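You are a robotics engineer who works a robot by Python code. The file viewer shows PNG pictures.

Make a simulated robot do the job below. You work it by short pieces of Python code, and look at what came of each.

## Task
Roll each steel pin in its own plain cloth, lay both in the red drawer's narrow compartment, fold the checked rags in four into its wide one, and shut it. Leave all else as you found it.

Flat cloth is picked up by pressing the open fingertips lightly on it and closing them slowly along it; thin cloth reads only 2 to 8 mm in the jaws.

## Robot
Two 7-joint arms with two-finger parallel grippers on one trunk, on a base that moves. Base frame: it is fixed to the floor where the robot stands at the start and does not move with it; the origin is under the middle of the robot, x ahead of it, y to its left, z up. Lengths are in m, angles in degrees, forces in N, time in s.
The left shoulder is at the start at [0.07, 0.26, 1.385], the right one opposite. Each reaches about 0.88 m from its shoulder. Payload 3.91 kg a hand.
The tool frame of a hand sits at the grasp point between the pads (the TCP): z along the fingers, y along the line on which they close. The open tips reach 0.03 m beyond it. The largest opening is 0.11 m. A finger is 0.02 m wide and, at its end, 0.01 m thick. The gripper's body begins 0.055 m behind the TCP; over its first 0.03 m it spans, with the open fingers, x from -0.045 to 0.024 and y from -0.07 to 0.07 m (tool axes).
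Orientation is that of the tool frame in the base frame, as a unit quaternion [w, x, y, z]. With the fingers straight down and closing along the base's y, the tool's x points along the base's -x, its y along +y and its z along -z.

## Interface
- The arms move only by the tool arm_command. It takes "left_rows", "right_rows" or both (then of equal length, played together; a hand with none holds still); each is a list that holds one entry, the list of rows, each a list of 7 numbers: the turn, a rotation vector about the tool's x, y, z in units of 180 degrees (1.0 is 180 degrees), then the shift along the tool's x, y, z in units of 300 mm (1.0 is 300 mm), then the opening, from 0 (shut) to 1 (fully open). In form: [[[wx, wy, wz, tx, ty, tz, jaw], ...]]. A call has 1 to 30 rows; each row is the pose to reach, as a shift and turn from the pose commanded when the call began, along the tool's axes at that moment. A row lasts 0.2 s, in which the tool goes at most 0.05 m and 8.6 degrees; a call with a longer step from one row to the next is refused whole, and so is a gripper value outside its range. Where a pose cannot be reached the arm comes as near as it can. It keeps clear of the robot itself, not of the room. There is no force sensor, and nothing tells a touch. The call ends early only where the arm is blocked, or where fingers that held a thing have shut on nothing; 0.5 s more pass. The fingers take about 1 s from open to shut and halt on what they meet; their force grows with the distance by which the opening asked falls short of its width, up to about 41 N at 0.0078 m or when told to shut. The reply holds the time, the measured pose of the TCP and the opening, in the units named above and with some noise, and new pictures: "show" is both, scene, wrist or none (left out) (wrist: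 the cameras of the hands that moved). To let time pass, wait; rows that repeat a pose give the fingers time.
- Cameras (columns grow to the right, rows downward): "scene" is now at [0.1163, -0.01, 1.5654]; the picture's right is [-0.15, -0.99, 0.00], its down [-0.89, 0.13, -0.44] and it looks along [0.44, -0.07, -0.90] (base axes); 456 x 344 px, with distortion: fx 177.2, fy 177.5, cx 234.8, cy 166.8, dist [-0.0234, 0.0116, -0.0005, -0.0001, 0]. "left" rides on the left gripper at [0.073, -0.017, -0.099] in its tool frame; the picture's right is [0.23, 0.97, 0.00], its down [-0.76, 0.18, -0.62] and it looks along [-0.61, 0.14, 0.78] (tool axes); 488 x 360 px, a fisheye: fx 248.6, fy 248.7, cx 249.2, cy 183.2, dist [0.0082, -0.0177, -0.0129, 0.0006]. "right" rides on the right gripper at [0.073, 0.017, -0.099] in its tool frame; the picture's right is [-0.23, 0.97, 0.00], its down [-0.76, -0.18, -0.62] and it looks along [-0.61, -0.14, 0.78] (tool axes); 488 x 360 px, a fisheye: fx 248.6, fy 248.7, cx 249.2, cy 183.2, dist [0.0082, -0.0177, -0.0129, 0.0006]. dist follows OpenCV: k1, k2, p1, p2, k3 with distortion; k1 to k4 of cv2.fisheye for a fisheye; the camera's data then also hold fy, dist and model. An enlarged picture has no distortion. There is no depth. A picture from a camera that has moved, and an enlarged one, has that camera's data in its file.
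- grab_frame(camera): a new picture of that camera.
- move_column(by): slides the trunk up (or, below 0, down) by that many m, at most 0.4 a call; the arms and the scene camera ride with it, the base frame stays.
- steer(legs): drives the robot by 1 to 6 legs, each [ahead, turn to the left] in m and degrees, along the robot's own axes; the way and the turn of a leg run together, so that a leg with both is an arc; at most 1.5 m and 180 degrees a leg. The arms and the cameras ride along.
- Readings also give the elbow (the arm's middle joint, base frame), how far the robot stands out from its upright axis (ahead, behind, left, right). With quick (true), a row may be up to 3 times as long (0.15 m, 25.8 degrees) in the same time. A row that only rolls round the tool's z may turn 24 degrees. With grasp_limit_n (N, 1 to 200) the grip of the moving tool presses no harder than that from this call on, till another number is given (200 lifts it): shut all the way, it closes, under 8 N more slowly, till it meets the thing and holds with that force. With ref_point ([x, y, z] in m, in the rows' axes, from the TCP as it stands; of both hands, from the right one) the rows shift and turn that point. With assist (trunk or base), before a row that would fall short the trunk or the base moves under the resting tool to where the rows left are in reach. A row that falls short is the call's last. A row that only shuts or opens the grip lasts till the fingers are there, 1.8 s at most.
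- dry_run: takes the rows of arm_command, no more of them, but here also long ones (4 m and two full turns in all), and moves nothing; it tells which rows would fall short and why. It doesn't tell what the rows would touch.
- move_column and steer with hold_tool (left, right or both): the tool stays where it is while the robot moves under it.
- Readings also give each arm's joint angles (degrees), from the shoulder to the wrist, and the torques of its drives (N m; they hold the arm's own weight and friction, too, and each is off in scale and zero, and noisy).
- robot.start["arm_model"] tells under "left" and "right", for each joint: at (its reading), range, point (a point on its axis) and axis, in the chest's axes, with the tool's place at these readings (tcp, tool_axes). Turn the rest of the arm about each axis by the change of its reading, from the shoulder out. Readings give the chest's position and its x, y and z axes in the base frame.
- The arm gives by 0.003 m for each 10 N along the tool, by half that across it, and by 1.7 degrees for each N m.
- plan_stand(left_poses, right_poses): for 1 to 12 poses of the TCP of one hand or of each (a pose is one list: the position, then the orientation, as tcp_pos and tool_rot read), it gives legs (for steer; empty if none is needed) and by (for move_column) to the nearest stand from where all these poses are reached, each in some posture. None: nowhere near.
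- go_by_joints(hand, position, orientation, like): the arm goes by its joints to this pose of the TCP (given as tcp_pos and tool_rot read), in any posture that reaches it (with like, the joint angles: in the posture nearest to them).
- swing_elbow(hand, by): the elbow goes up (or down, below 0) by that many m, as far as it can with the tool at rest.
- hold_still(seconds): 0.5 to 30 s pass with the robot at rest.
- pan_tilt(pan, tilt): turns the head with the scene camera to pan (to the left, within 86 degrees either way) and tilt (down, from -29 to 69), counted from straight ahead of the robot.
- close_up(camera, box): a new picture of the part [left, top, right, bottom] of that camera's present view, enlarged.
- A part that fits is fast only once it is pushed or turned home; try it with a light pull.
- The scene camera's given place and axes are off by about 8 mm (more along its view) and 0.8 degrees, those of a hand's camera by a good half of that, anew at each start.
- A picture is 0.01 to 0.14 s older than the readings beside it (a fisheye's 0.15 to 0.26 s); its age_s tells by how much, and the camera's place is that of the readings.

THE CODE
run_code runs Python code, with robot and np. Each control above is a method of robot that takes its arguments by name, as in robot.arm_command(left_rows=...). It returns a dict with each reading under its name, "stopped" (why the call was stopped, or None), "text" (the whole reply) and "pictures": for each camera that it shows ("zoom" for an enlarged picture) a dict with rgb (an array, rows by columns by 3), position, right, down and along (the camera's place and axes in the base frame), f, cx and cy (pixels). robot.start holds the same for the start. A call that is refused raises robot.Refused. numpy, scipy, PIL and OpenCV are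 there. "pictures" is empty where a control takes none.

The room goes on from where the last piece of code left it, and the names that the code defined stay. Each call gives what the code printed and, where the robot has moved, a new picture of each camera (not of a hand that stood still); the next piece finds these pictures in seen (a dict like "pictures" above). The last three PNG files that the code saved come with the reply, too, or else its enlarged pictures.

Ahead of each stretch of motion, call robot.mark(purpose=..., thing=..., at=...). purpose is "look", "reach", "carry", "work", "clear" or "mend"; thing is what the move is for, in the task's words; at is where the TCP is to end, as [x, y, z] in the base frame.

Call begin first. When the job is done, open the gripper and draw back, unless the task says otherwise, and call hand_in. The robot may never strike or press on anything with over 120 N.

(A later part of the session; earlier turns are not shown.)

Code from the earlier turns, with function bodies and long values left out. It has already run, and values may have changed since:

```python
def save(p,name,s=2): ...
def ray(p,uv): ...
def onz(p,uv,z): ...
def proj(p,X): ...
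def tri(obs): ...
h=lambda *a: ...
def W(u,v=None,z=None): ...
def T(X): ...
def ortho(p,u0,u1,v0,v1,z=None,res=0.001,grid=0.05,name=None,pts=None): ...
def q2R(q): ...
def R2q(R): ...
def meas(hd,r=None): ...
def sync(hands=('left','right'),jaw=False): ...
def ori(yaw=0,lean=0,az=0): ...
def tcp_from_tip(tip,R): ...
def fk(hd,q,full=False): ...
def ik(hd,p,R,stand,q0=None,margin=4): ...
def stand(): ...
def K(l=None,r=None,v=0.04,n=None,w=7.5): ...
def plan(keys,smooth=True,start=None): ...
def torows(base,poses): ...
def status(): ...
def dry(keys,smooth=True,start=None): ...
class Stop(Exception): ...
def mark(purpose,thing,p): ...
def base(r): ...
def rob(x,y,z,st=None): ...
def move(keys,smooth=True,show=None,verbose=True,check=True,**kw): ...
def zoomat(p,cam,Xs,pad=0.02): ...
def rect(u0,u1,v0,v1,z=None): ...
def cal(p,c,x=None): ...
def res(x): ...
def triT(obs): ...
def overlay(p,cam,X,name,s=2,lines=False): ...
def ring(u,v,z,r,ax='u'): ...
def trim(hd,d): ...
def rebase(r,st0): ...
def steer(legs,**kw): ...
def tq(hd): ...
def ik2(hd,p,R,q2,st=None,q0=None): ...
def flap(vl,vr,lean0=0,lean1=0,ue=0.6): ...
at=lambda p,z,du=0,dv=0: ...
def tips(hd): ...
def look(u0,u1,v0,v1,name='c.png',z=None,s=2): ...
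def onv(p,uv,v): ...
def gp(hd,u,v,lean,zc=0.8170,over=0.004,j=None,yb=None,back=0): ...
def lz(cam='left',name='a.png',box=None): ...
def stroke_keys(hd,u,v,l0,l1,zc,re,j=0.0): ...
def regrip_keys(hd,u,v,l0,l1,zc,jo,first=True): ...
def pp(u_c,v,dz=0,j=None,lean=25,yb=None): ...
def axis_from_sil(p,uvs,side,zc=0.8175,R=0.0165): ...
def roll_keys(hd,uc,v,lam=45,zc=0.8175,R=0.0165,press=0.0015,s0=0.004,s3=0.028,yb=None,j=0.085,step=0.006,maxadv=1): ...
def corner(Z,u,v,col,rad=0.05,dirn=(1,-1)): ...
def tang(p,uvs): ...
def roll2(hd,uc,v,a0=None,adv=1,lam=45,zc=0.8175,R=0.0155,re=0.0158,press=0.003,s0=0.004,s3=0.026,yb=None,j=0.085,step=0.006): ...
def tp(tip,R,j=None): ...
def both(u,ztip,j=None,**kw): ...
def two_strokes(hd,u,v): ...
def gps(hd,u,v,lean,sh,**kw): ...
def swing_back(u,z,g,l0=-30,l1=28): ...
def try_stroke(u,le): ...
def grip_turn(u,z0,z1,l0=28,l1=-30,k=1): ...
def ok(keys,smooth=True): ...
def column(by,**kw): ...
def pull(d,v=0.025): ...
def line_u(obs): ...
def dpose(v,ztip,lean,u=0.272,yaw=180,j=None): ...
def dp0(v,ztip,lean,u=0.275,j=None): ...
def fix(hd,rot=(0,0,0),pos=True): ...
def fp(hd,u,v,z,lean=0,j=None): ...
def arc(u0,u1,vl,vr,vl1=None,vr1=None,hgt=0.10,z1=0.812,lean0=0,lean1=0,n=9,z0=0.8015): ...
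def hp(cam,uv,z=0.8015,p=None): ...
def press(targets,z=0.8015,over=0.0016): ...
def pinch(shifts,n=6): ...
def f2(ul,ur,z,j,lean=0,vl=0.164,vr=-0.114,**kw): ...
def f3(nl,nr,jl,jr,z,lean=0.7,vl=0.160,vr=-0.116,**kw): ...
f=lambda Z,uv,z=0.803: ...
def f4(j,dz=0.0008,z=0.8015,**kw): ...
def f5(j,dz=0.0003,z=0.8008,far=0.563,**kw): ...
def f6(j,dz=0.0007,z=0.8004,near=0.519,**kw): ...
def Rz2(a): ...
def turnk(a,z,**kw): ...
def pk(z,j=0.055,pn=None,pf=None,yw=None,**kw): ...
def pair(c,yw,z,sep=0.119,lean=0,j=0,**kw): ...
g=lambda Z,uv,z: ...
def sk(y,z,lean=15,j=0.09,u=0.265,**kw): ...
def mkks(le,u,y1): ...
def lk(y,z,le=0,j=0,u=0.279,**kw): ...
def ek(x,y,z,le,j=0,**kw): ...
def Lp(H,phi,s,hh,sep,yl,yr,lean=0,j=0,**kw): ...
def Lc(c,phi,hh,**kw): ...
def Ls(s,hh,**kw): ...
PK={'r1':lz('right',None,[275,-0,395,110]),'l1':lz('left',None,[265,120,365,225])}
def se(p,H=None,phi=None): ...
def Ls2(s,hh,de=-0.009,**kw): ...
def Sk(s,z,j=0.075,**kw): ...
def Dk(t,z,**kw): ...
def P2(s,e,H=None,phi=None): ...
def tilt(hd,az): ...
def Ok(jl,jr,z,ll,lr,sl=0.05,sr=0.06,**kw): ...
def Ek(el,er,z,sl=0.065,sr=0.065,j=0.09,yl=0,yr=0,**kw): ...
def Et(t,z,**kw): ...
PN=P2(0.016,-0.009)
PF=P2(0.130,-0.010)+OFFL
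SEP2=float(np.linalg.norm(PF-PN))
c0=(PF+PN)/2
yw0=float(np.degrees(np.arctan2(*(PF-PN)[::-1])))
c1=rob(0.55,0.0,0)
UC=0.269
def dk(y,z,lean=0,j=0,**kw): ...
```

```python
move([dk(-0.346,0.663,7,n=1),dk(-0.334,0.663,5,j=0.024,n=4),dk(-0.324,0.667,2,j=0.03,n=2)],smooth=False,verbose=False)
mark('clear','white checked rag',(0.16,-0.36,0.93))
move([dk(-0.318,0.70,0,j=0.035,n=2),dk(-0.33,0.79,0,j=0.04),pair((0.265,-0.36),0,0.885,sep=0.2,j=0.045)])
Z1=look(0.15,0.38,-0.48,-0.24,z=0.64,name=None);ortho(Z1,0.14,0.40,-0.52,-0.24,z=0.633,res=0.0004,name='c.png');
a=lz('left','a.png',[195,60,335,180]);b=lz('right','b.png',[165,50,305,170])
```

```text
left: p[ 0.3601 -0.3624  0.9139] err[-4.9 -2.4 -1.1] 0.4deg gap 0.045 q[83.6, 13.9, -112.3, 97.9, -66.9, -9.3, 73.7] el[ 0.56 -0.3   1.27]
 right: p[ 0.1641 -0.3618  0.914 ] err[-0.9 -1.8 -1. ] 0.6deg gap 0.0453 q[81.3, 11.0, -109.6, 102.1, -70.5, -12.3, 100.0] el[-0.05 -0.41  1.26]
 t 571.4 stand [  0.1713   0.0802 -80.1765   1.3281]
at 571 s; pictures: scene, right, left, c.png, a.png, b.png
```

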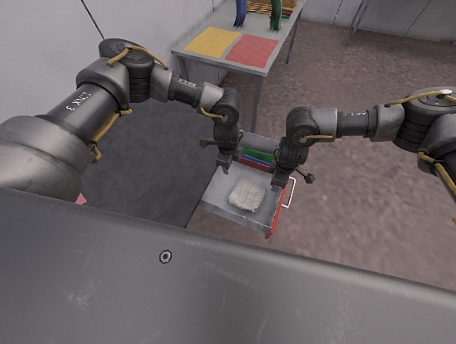

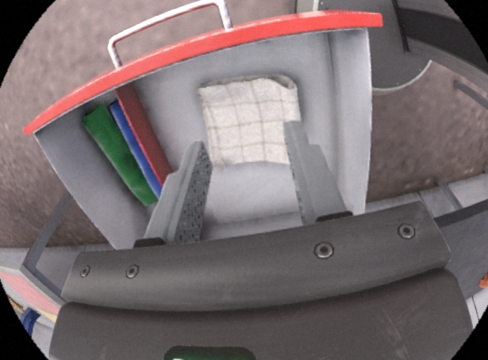

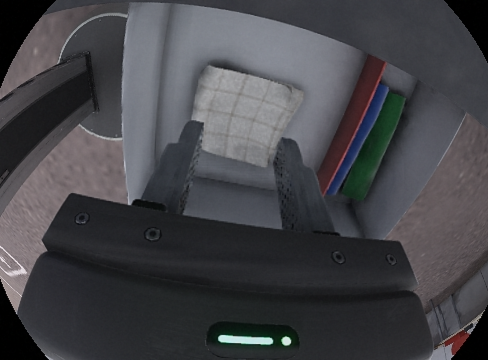

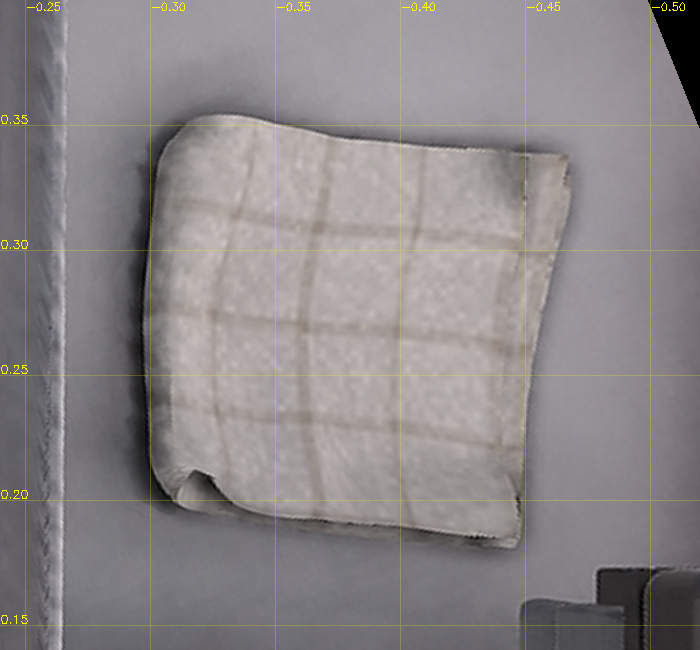

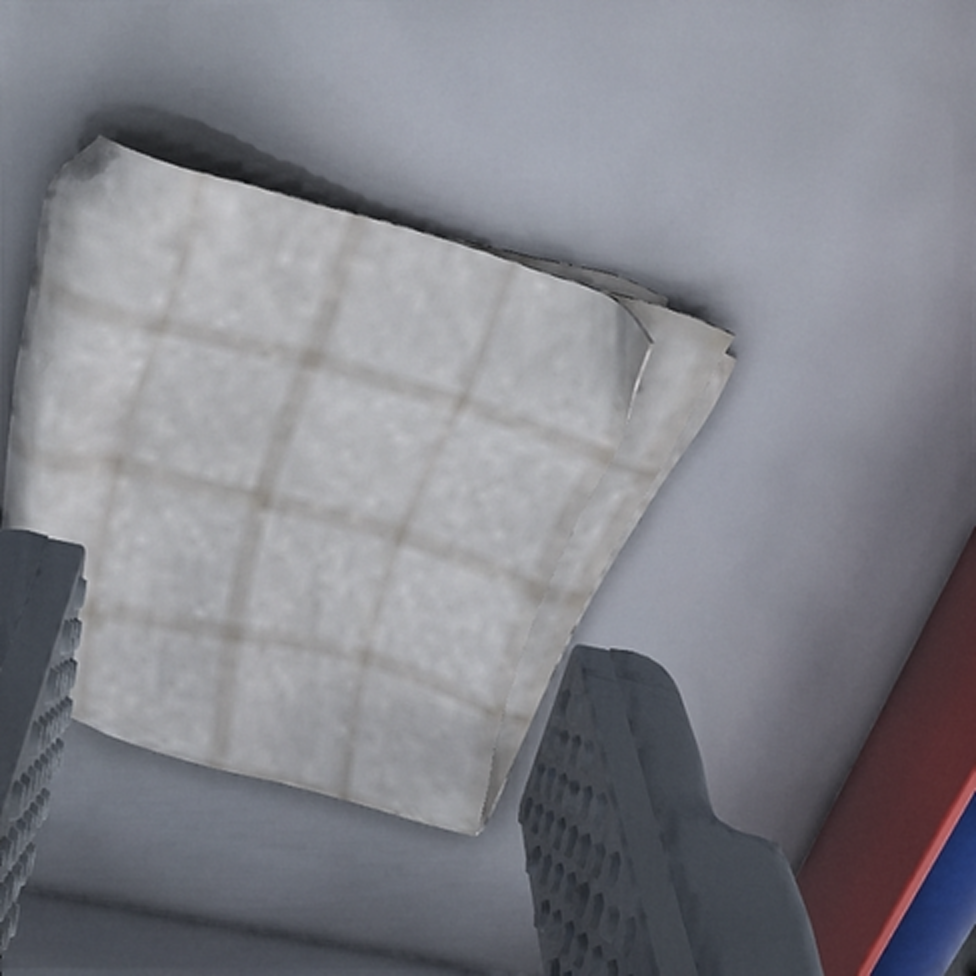

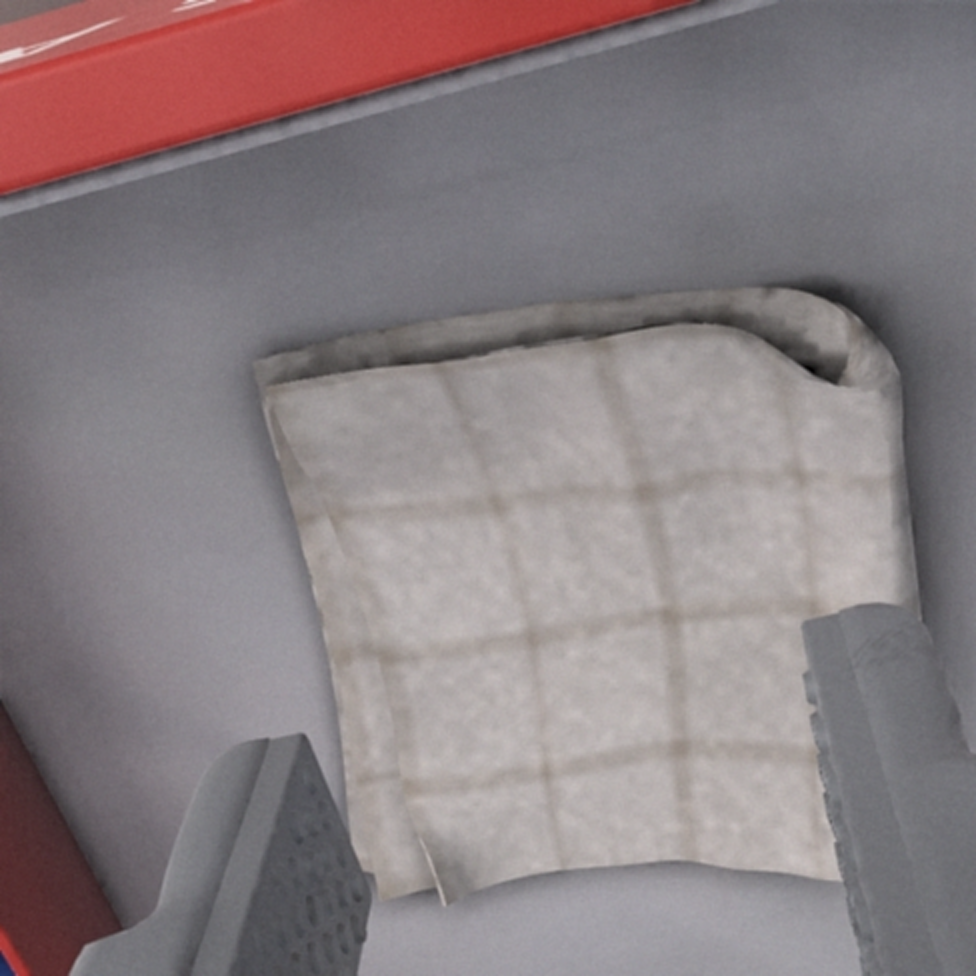

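```python
mark('reach','pink checked rag',(0.87,-0.02,0.84))
r=steer([[0,72.2]])
Zp=look(0.84,1.05,-0.07,0.24,name='c.png')
save(PK['r1'],'a.png');save(PK['l1'],'b.png')
```

```text
left: p[0.6505 0.1237 0.9136] err[ 0.7 -5.2 -1.4] 0.3deg gap 0.045 q[83.5, 14.0, -112.3, 97.9, -66.9, -9.4, 73.7] el[0.65 0.34 1.27]
 right: p[ 0.5899 -0.0631  0.914 ] err[ 1.5 -1.6 -1. ] 0.6deg gap 0.0453 q[81.2, 11.0, -109.5, 102.1, -70.6, -12.4, 100.0] el[ 0.57 -0.28  1.26]
 t 575.1 stand [ 0.1714  0.0797 -8.0661  1.3281]
at 575 s; pictures: scene, right, left, c.png, a.png, b.png
```

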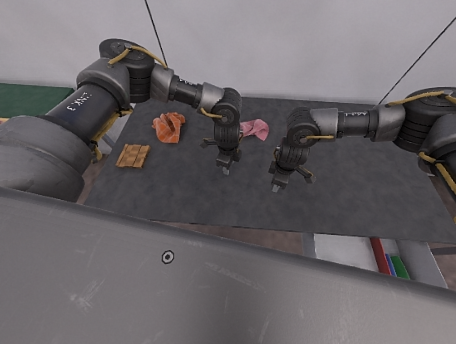

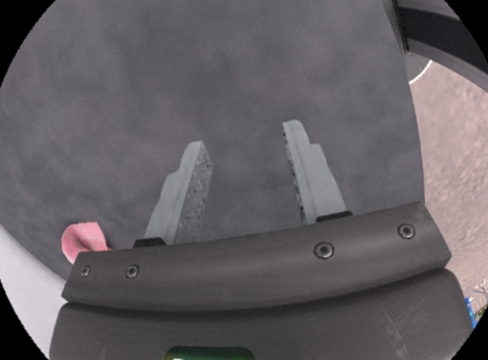

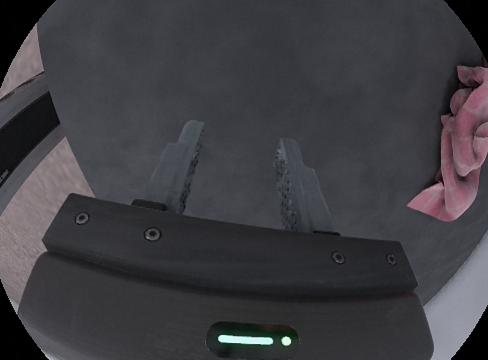

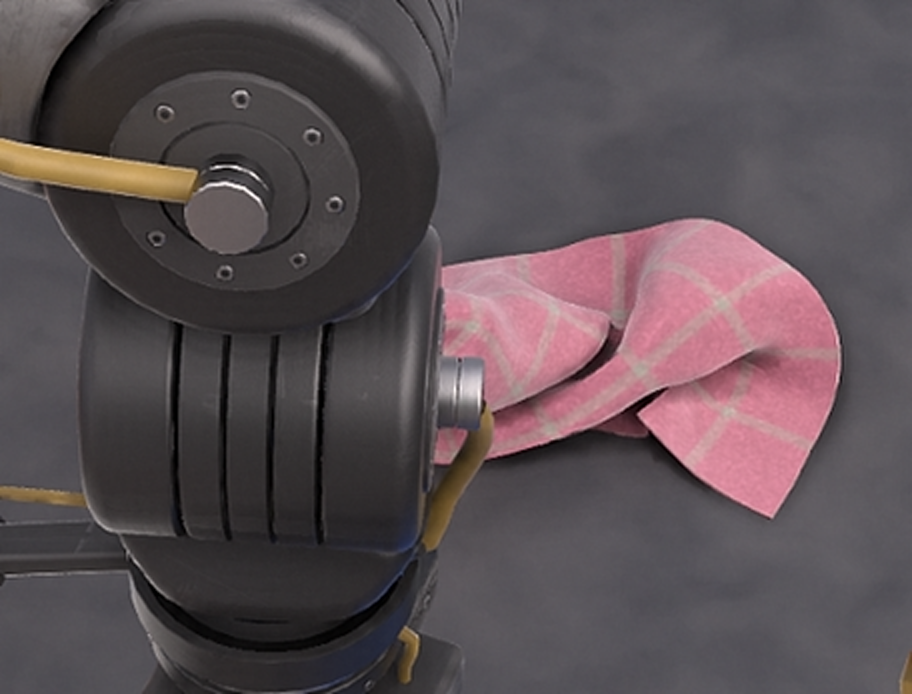

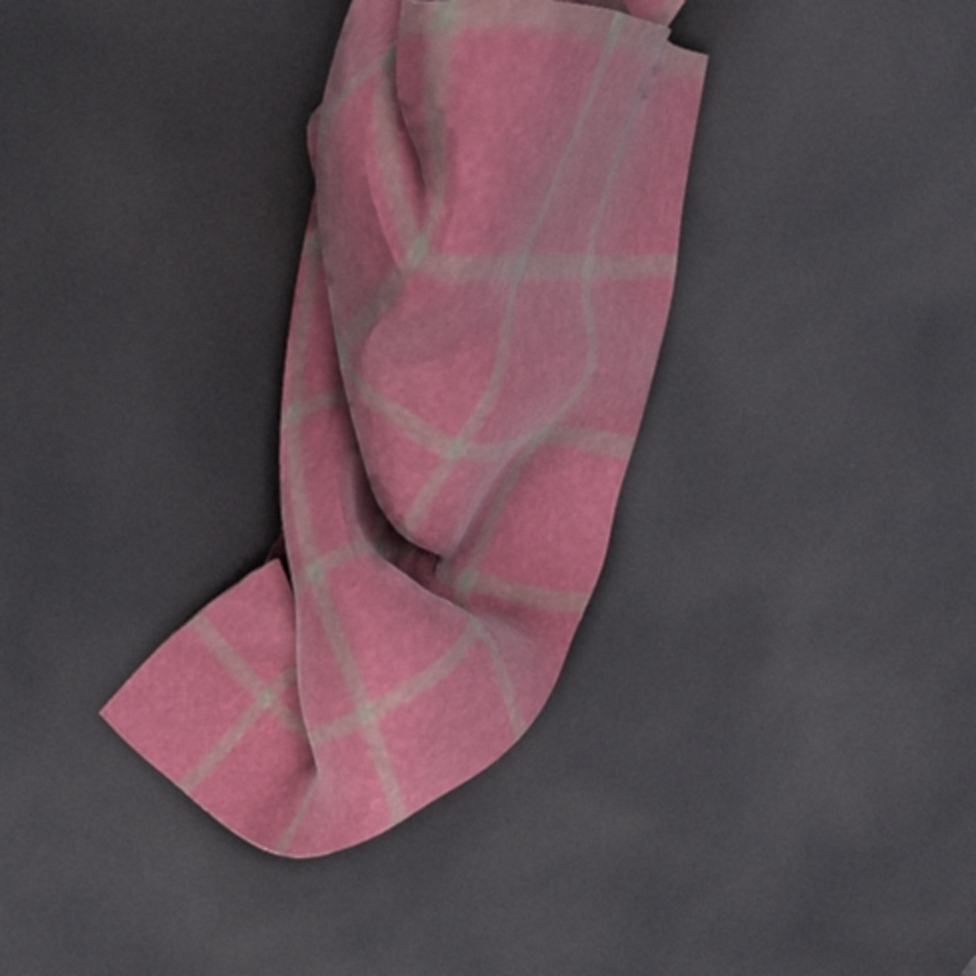

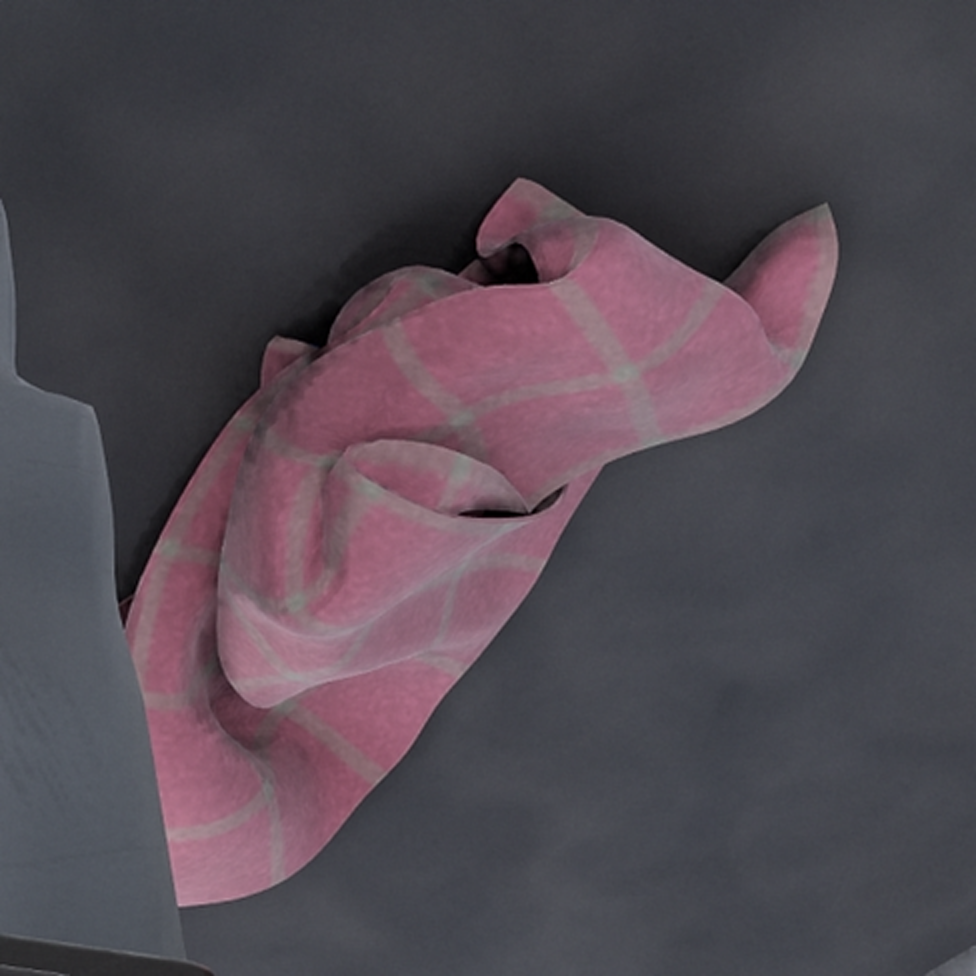

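```python
a=lz('left','a.png',[385,50,488,235])
Z=PK['r1']
for nm,uv,z in [('A',(100,713),.802),('s1',(185,785),.802),('s2',(283,850),.803),('s4',(522,735),.803),('s6',(633,440),.802),('s7',(677,267),.802),('B',(707,55),.802),('otherhem',(195,620),.802),('nearedge',(285,420),.815),('nearedge',(310,130),.81)]:
    print(nm,g(Z,uv,z))
print('A head',g(Zp,(772,518),0.802))
ortho([PK['l1']],0.84,1.06,-0.08,0.26,z=0.81,res=0.0004,name='b.png');
st=stand()
for cz in (1.33,1.25):
  s2=(st[0],st[1],-8,cz)
  for hd,p,yw,q in (('right',(0.89,-0.027),180,[75,0,-120,50,-55,5,-30]),('left',(0.925,0.12),-180,[75,0,-120,50,-55,5,-30])):
    for le in (20,30,40):
        k=tp((*p,0.803),ori(yw,le,0));print(cz,hd,le,ik(hd,k[0],k[1],s2,q))
```

```text
A [ 0.866 -0.032  0.802]
s1 [ 0.9   -0.046  0.802]
s2 [ 0.94  -0.058  0.803]
s4 [ 1.    -0.009  0.803]
s6 [0.99  0.066 0.802]
s7 [0.98  0.101 0.802]
B [0.964 0.137 0.802]
otherhem [ 0.886 -0.001  0.802]
nearedge [0.889 0.049 0.815]
nearedge [0.873 0.103 0.81 ]
A head [ 0.866 -0.035  0.802]
1.33 right 20 (array([  56.,  -19.,  -20.,   10.,   -0.,  -47., -161.]), 0.0122, 2.2, array([ 0.531, -0.102,  1.156]))
1.33 right 30 (array([  58.,  -15.,  -58.,   11.,  -22.,  -33., -116.]), 0.0, 0.0, array([ 0.531, -0.108,  1.154]))
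1.33 right 40 (array([  66.,  -10., -122.,   33.,  -26.,  -20.,  -49.]), 0.0, 0.0, array([ 0.544, -0.143,  1.165]))
1.33 left 20 (array([  68.,  -10., -143.,   13.,  -36.,   19.,  -28.]), 0.0074, 1.9, array([0.596, 0.197, 1.171]))
1.33 left 30 (array([  70.,   -3., -128.,   30.,  -36.,   -6.,  -34.]), 0.0, 0.0, array([0.615, 0.233, 1.186]))
1.33 left 40 (array([  71.,    0., -130.,   43.,  -29.,  -23.,  -29.]), 0.0, 0.0, array([0.622, 0.258, 1.188]))
1.25 right 20 (array([  78.,  -19., -143.,   22.,  -40.,   21.,  -32.]), 0.0027, 0.8, array([ 0.56 , -0.095,  1.156]))
1.25 right 30 (array([  80.,  -10., -125.,   41.,  -41.,   -7.,  -37.]), 0.0, 0.0, array([ 0.573, -0.148,  1.168]))
1.25 right 40 (array([  80.,   -6., -127.,   54.,  -34.,  -23.,  -33.]), 0.0, 0.0, array([ 0.575, -0.176,  1.168]))
1.25 left 20 (array([  81.,   -3., -126.,   33.,  -49.,    7.,  -34.]), 0.0, 0.0, array([0.635, 0.232, 1.17 ]))
1.25 left 30 (array([  82.,    4., -123.,   51.,  -44.,  -13.,  -28.]), 0.0, 0.0, array([0.646, 0.274, 1.179]))
1.25 left 40 (array([  81.,    6., -125.,   61.,  -38.,  -28.,  -24.]), 0.0, 0.0, array([0.647, 0.29 , 1.176]))
at 575 s; pictures: a.png, b.png
```

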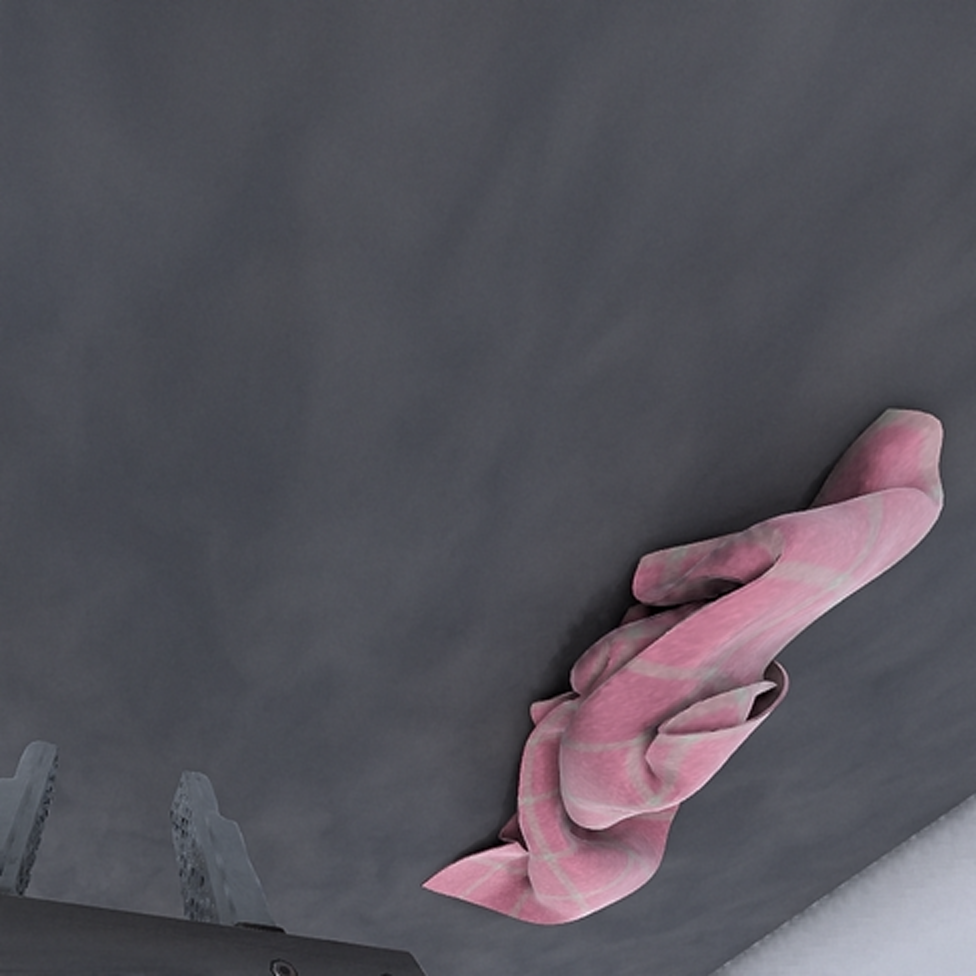

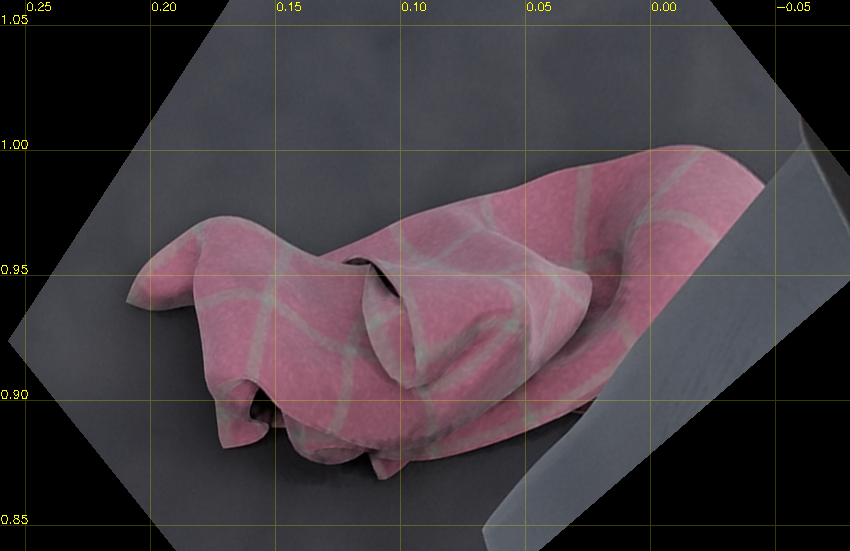

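```python
L1=PK['l1']
for p1,p2 in [((827,205),(888,409)),((827,205),(935,415)),((520,180),(640,557)),((275,337),(531,705)),((790,375),(943,495)),((345,455),(660,725))]:
    print(p1,p2,triT([(L1,h(*p1)),(a,h(*p2))]))
```

```text
(827, 205) (888, 409) (array([0.9472, 0.2087, 0.8006]), [0.0002, 0.0002])
(827, 205) (935, 415) (array([0.9307, 0.2079, 0.8246]), [0.0032, 0.0032])
(520, 180) (640, 557) (array([0.8892, 0.1685, 0.7978]), [0.0002, 0.0002])
(275, 337) (531, 705) (array([0.8748, 0.1042, 0.7994]), [0.0004, 0.0004])
(790, 375) (943, 495) (array([0.9584, 0.1811, 0.8258]), [0.0013, 0.0013])
(345, 455) (660, 725) (array([0.8746, 0.1147, 0.8583]), [0.0013, 0.0013])
at 575 s; pictures: none, as the robot has not moved
```

```python
def Gk(pl,pr,dz,le,j=0.012,yl=-180,yr=180,**kw):
    zz=0.8015+0.0048*np.sin(np.radians(le))/np.sin(np.radians(35))+dz;du=0.008*np.sin(np.radians(le))/np.sin(np.radians(35))
    return K(l=tp((pl[0]+du,pl[1]+0.004,zz),ori(yl,le,0),j),r=tp((pr[0]+du,pr[1],zz),ori(yr,le,0),j),**kw)
C0=np.array([0.951,0.193]);A0=np.array([0.891,-0.027])
ks=[Gk((0.80,0.18),(0.74,-0.06),0.08,16,j=0.03,yl=-140,yr=130,w=8.3),Gk(C0-[0.01,0],A0-[0.01,0],0.05,38,w=8.3),Gk(C0,A0,0.012,38,v=0.02)]
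dry(ks+[Gk(C0,A0,-0.003,38)])
move(ks)
a=lz('left','a.png',[130,20,370,230]);b=lz('right','b.png',[130,20,370,230])
```

```text
dry 18 : every row is in reach
 left: p[0.9427 0.1943 0.8401] err[ 1.5 -2.7 -2.2] 0.3deg gap 0.0121 q[72.3, 8.5, -125.7, 42.2, -27.4, -16.9, -37.7] el[0.63 0.31 1.2 ]
 right: p[ 0.8822 -0.0267  0.8397] err[ 1.1  0.3 -2.6] 0.4deg gap 0.0112 q[67.5, -12.1, -122.1, 27.8, -29.0, -13.6, -49.0] el[ 0.55 -0.13  1.17]
 t 579.9 stand [ 0.1716  0.0807 -8.1095  1.3279]
at 580 s; pictures: scene, right, left, a.png, b.png
```

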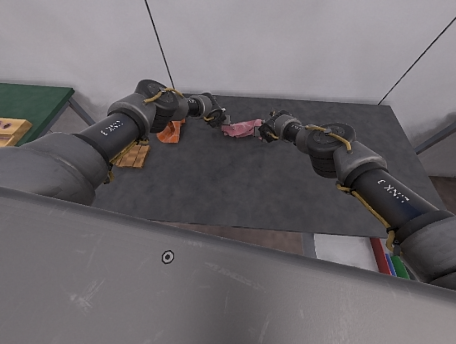

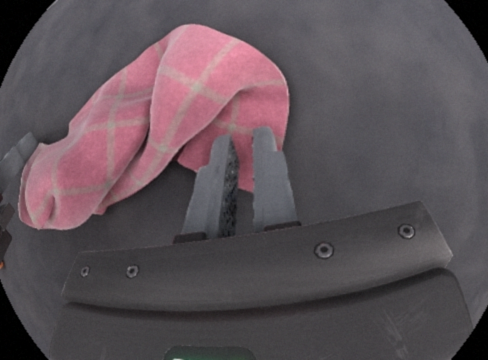

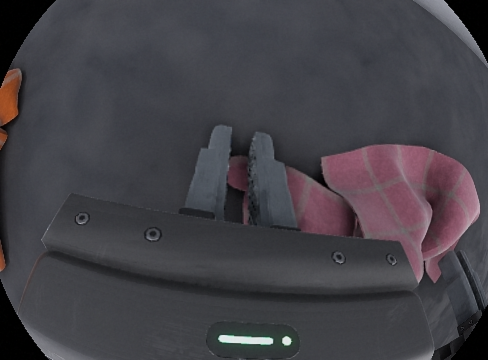

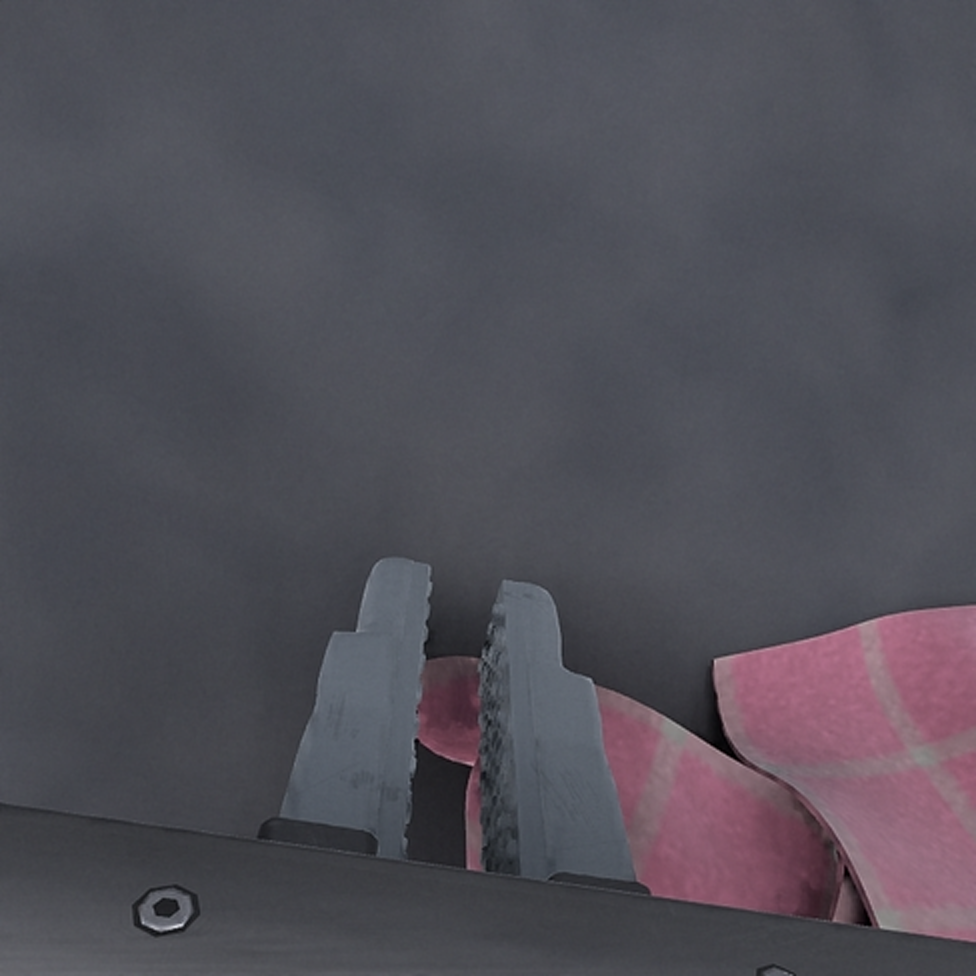

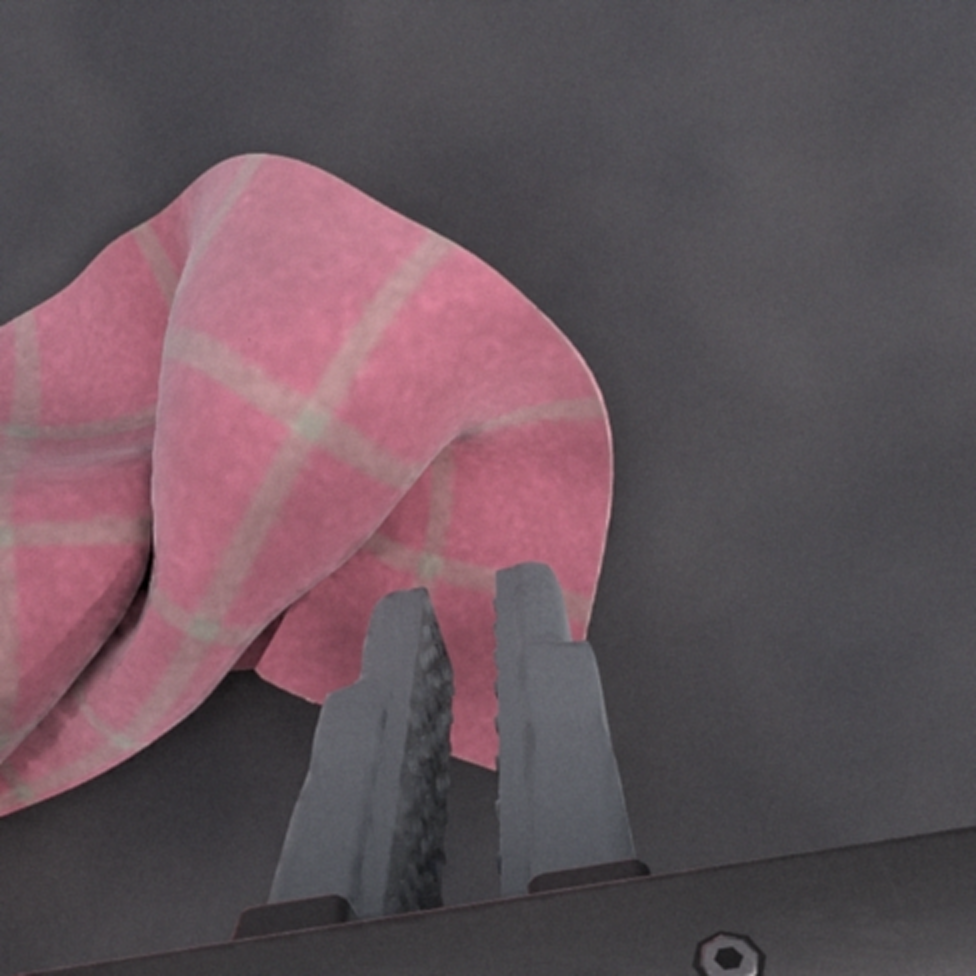

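```python
print(g(a,(450,657),0.812),g(a,(450,760),0.808),g(a,(490,665),0.812))
C0=np.array([0.943,0.192])
move([Gk(C0,A0,0.004,38,n=2),Gk(C0,A0,-0.0005,38,n=2)],smooth=False)
a=lz('left','a.png',[130,20,370,230])
```

```text
[0.954 0.196 0.812] [0.934 0.192 0.808] [0.954 0.188 0.812]
 left: p[0.9336 0.1933 0.8314] err[ 0.4 -2.7  1.6] 0.5deg gap 0.0121 q[71.3, 8.7, -125.8, 43.1, -26.4, -18.4, -37.5] el[0.63 0.31 1.19]
 right: p[ 0.8825 -0.0263  0.8311] err[1.4 0.7 1.3] 0.4deg gap 0.0112 q[64.7, -14.9, -122.9, 19.7, -27.5, -10.1, -51.3] el[ 0.53 -0.11  1.16]
 t 581.1 stand [ 0.1693  0.0805 -8.1078  1.3281]
at 581 s; pictures: scene, right, left, a.png
```

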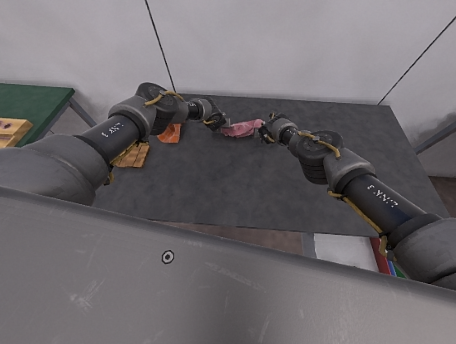

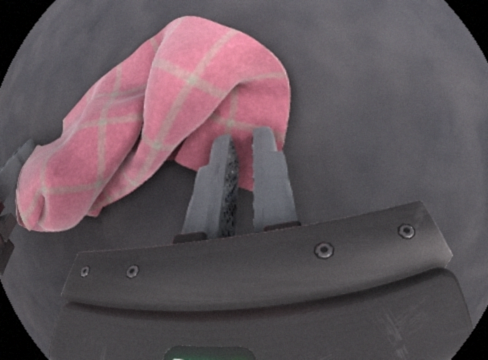

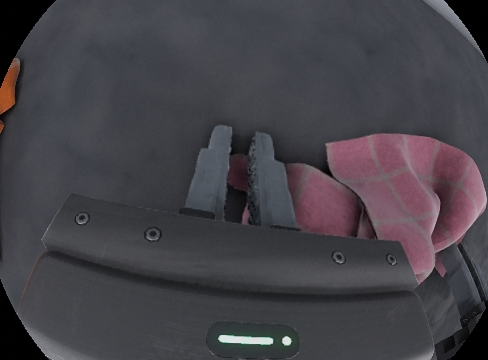

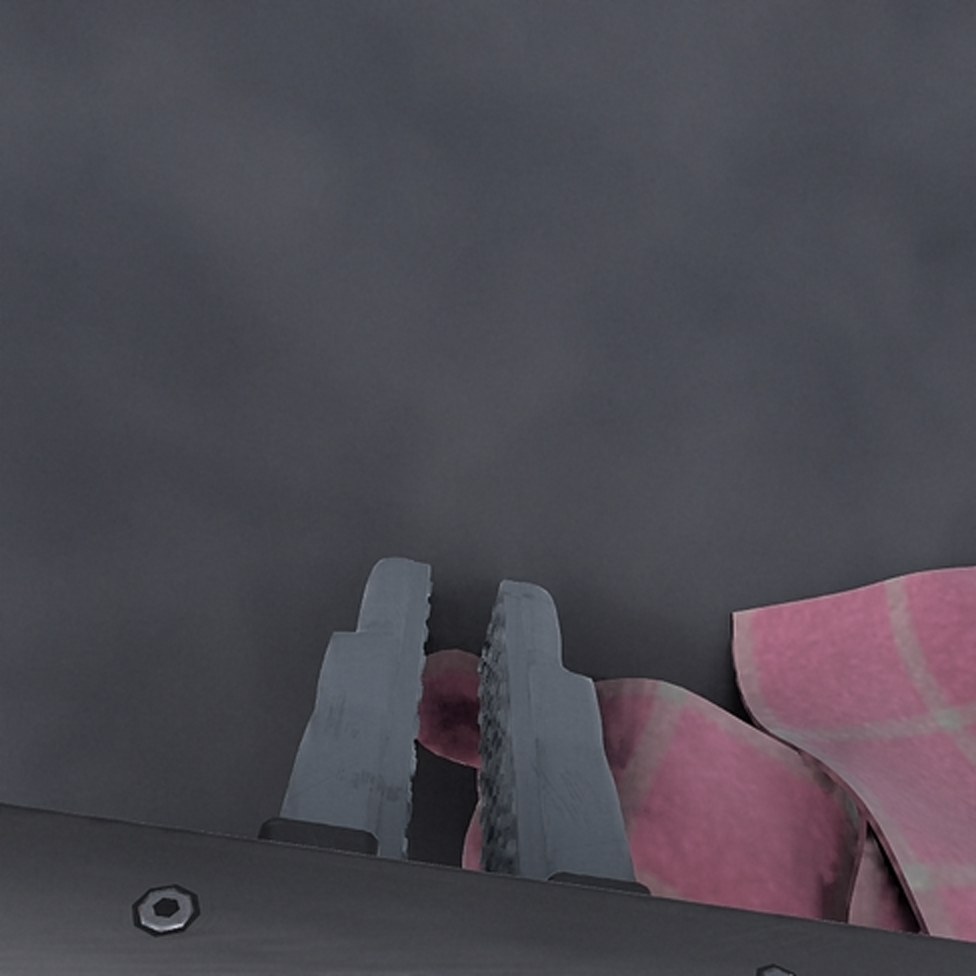

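```python
mark('work','pink checked rag',(0.62,-0.1,0.833))
move([Gk((0.925,0.205),(0.876,-0.034),0.0003,36,n=2),Gk((0.80,0.255),(0.765,-0.068),0.0,21,v=0.03),Gk((0.70,0.278),(0.675,-0.09),-0.0005,9,v=0.03)])
Zs=look(0.55,1.0,-0.15,0.35,name=None);ortho(Zs,0.55,1.0,-0.15,0.35,z=0.805,res=0.0005,name='c.png');
a=lz('left','a.png',[130,20,488,280]);b=lz('right','b.png',[0,20,370,280])
```

```text
left: p[0.6978 0.2776 0.8329] err[ 0.3 -4.4  1. ] 0.6deg gap 0.0121 q[77.3, 32.8, -121.3, 95.4, -48.8, -22.6, -21.8] el[0.62 0.46 1.24]
 right: p[ 0.6734 -0.0897  0.8327] err[0.9 0.3 0.8] 0.4deg gap 0.0112 q[72.1, 11.5, -110.1, 80.1, -58.8, -20.8, -30.9] el[ 0.55 -0.28  1.2 ]
 t 583.9 stand [ 0.1706  0.0802 -8.115   1.3282]
at 584 s; pictures: scene, right, left, c.png, a.png, b.png
```

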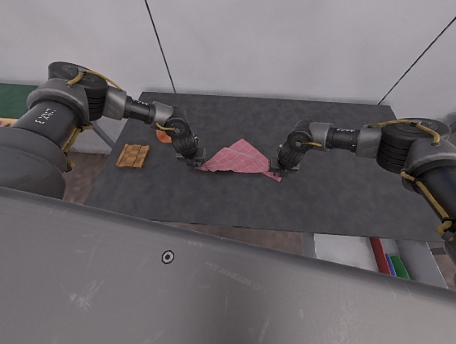

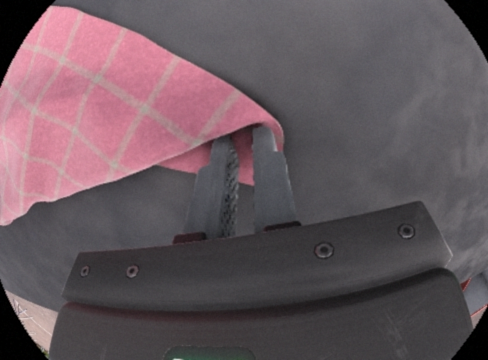

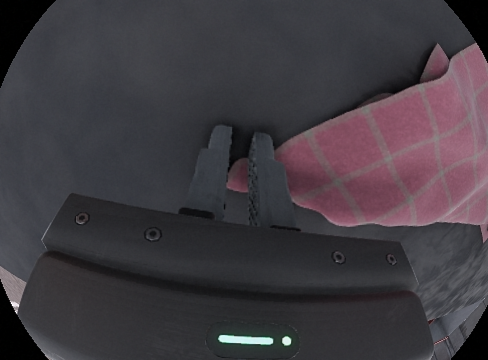

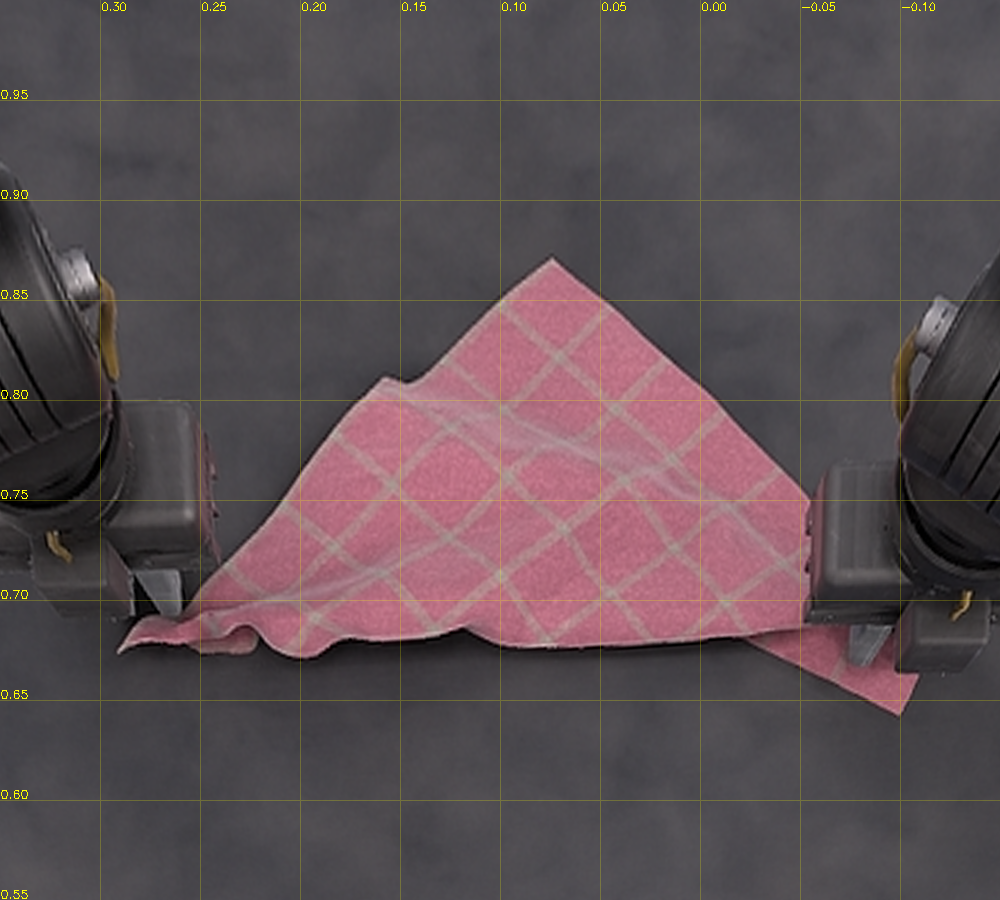

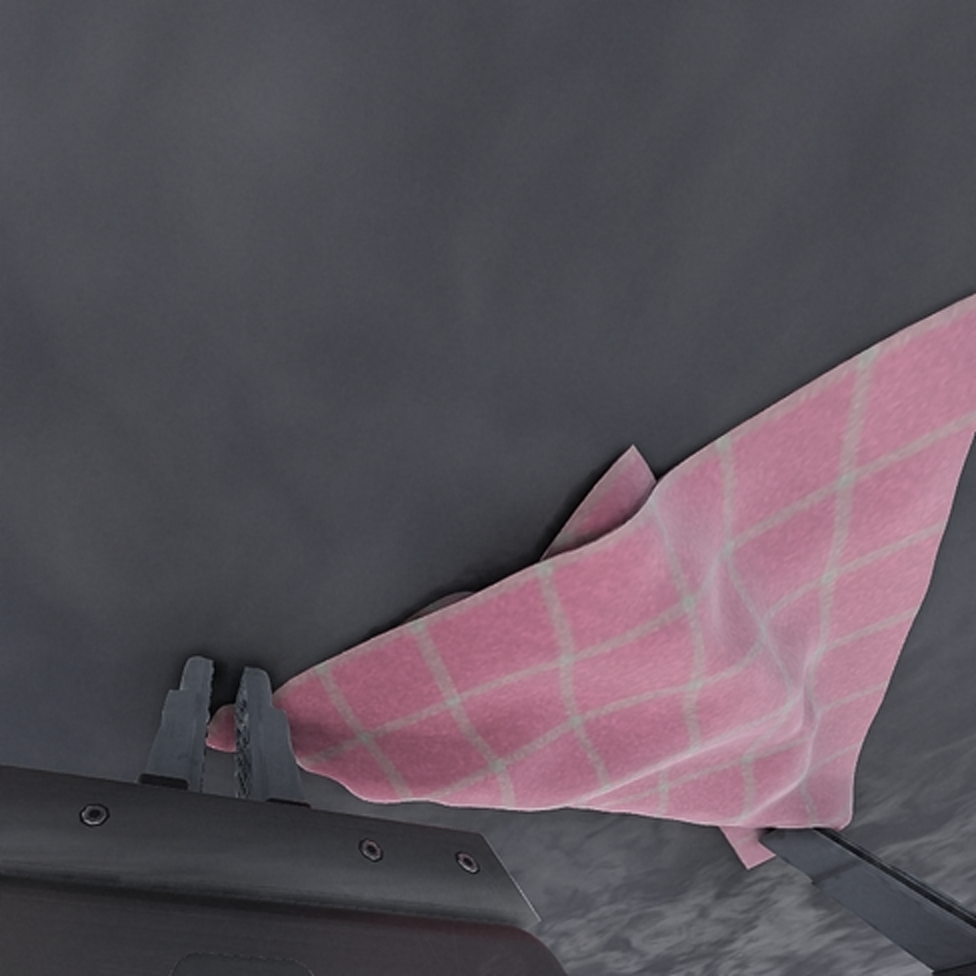

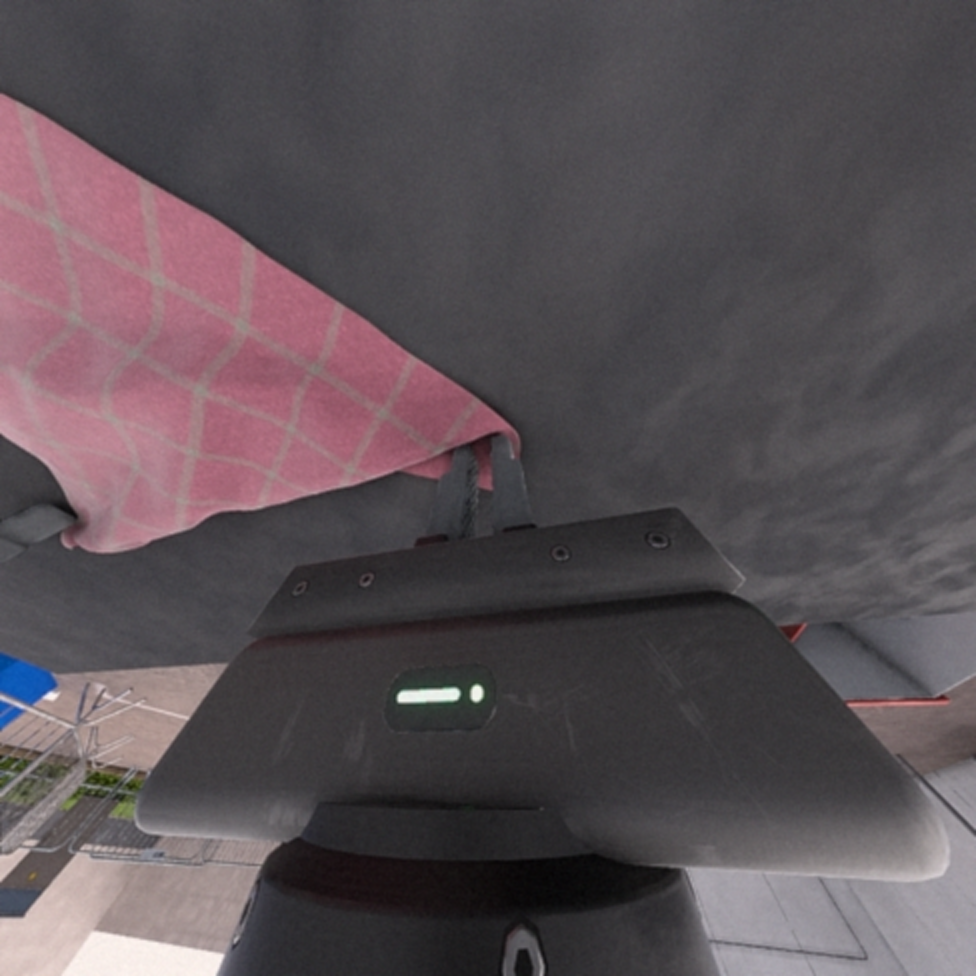

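```python
move([Gk((0.64,0.284),(0.615,-0.098),-0.0008,2,yr=203,w=8),Gk((0.585,0.288),(0.555,-0.108),-0.0009,0,yr=235,w=8)])
Zs=look(0.45,0.85,-0.18,0.35,name=None);ortho(Zs,0.45,0.85,-0.18,0.35,z=0.805,res=0.00055,name='c.png');
b=lz('right','b.png',[100,20,400,260])
```

```text
left: p[0.5862 0.2871 0.8317] err[ 1.2 -4.9  1.1] 0.6deg gap 0.0121 q[75.1, 36.2, -122.9, 110.7, -53.2, -25.2, -11.7] el[0.61 0.49 1.23]
 right: p[ 0.5565 -0.1073  0.8316] err[1.5 0.7 1. ] 0.4deg gap 0.0112 q[75.3, 15.2, -120.2, 100.8, -58.4, -19.8, -69.3] el[ 0.55 -0.31  1.22]
 t 586.3 stand [ 0.1707  0.0803 -8.115   1.3281]
at 586 s; pictures: scene, right, left, c.png, b.png
```

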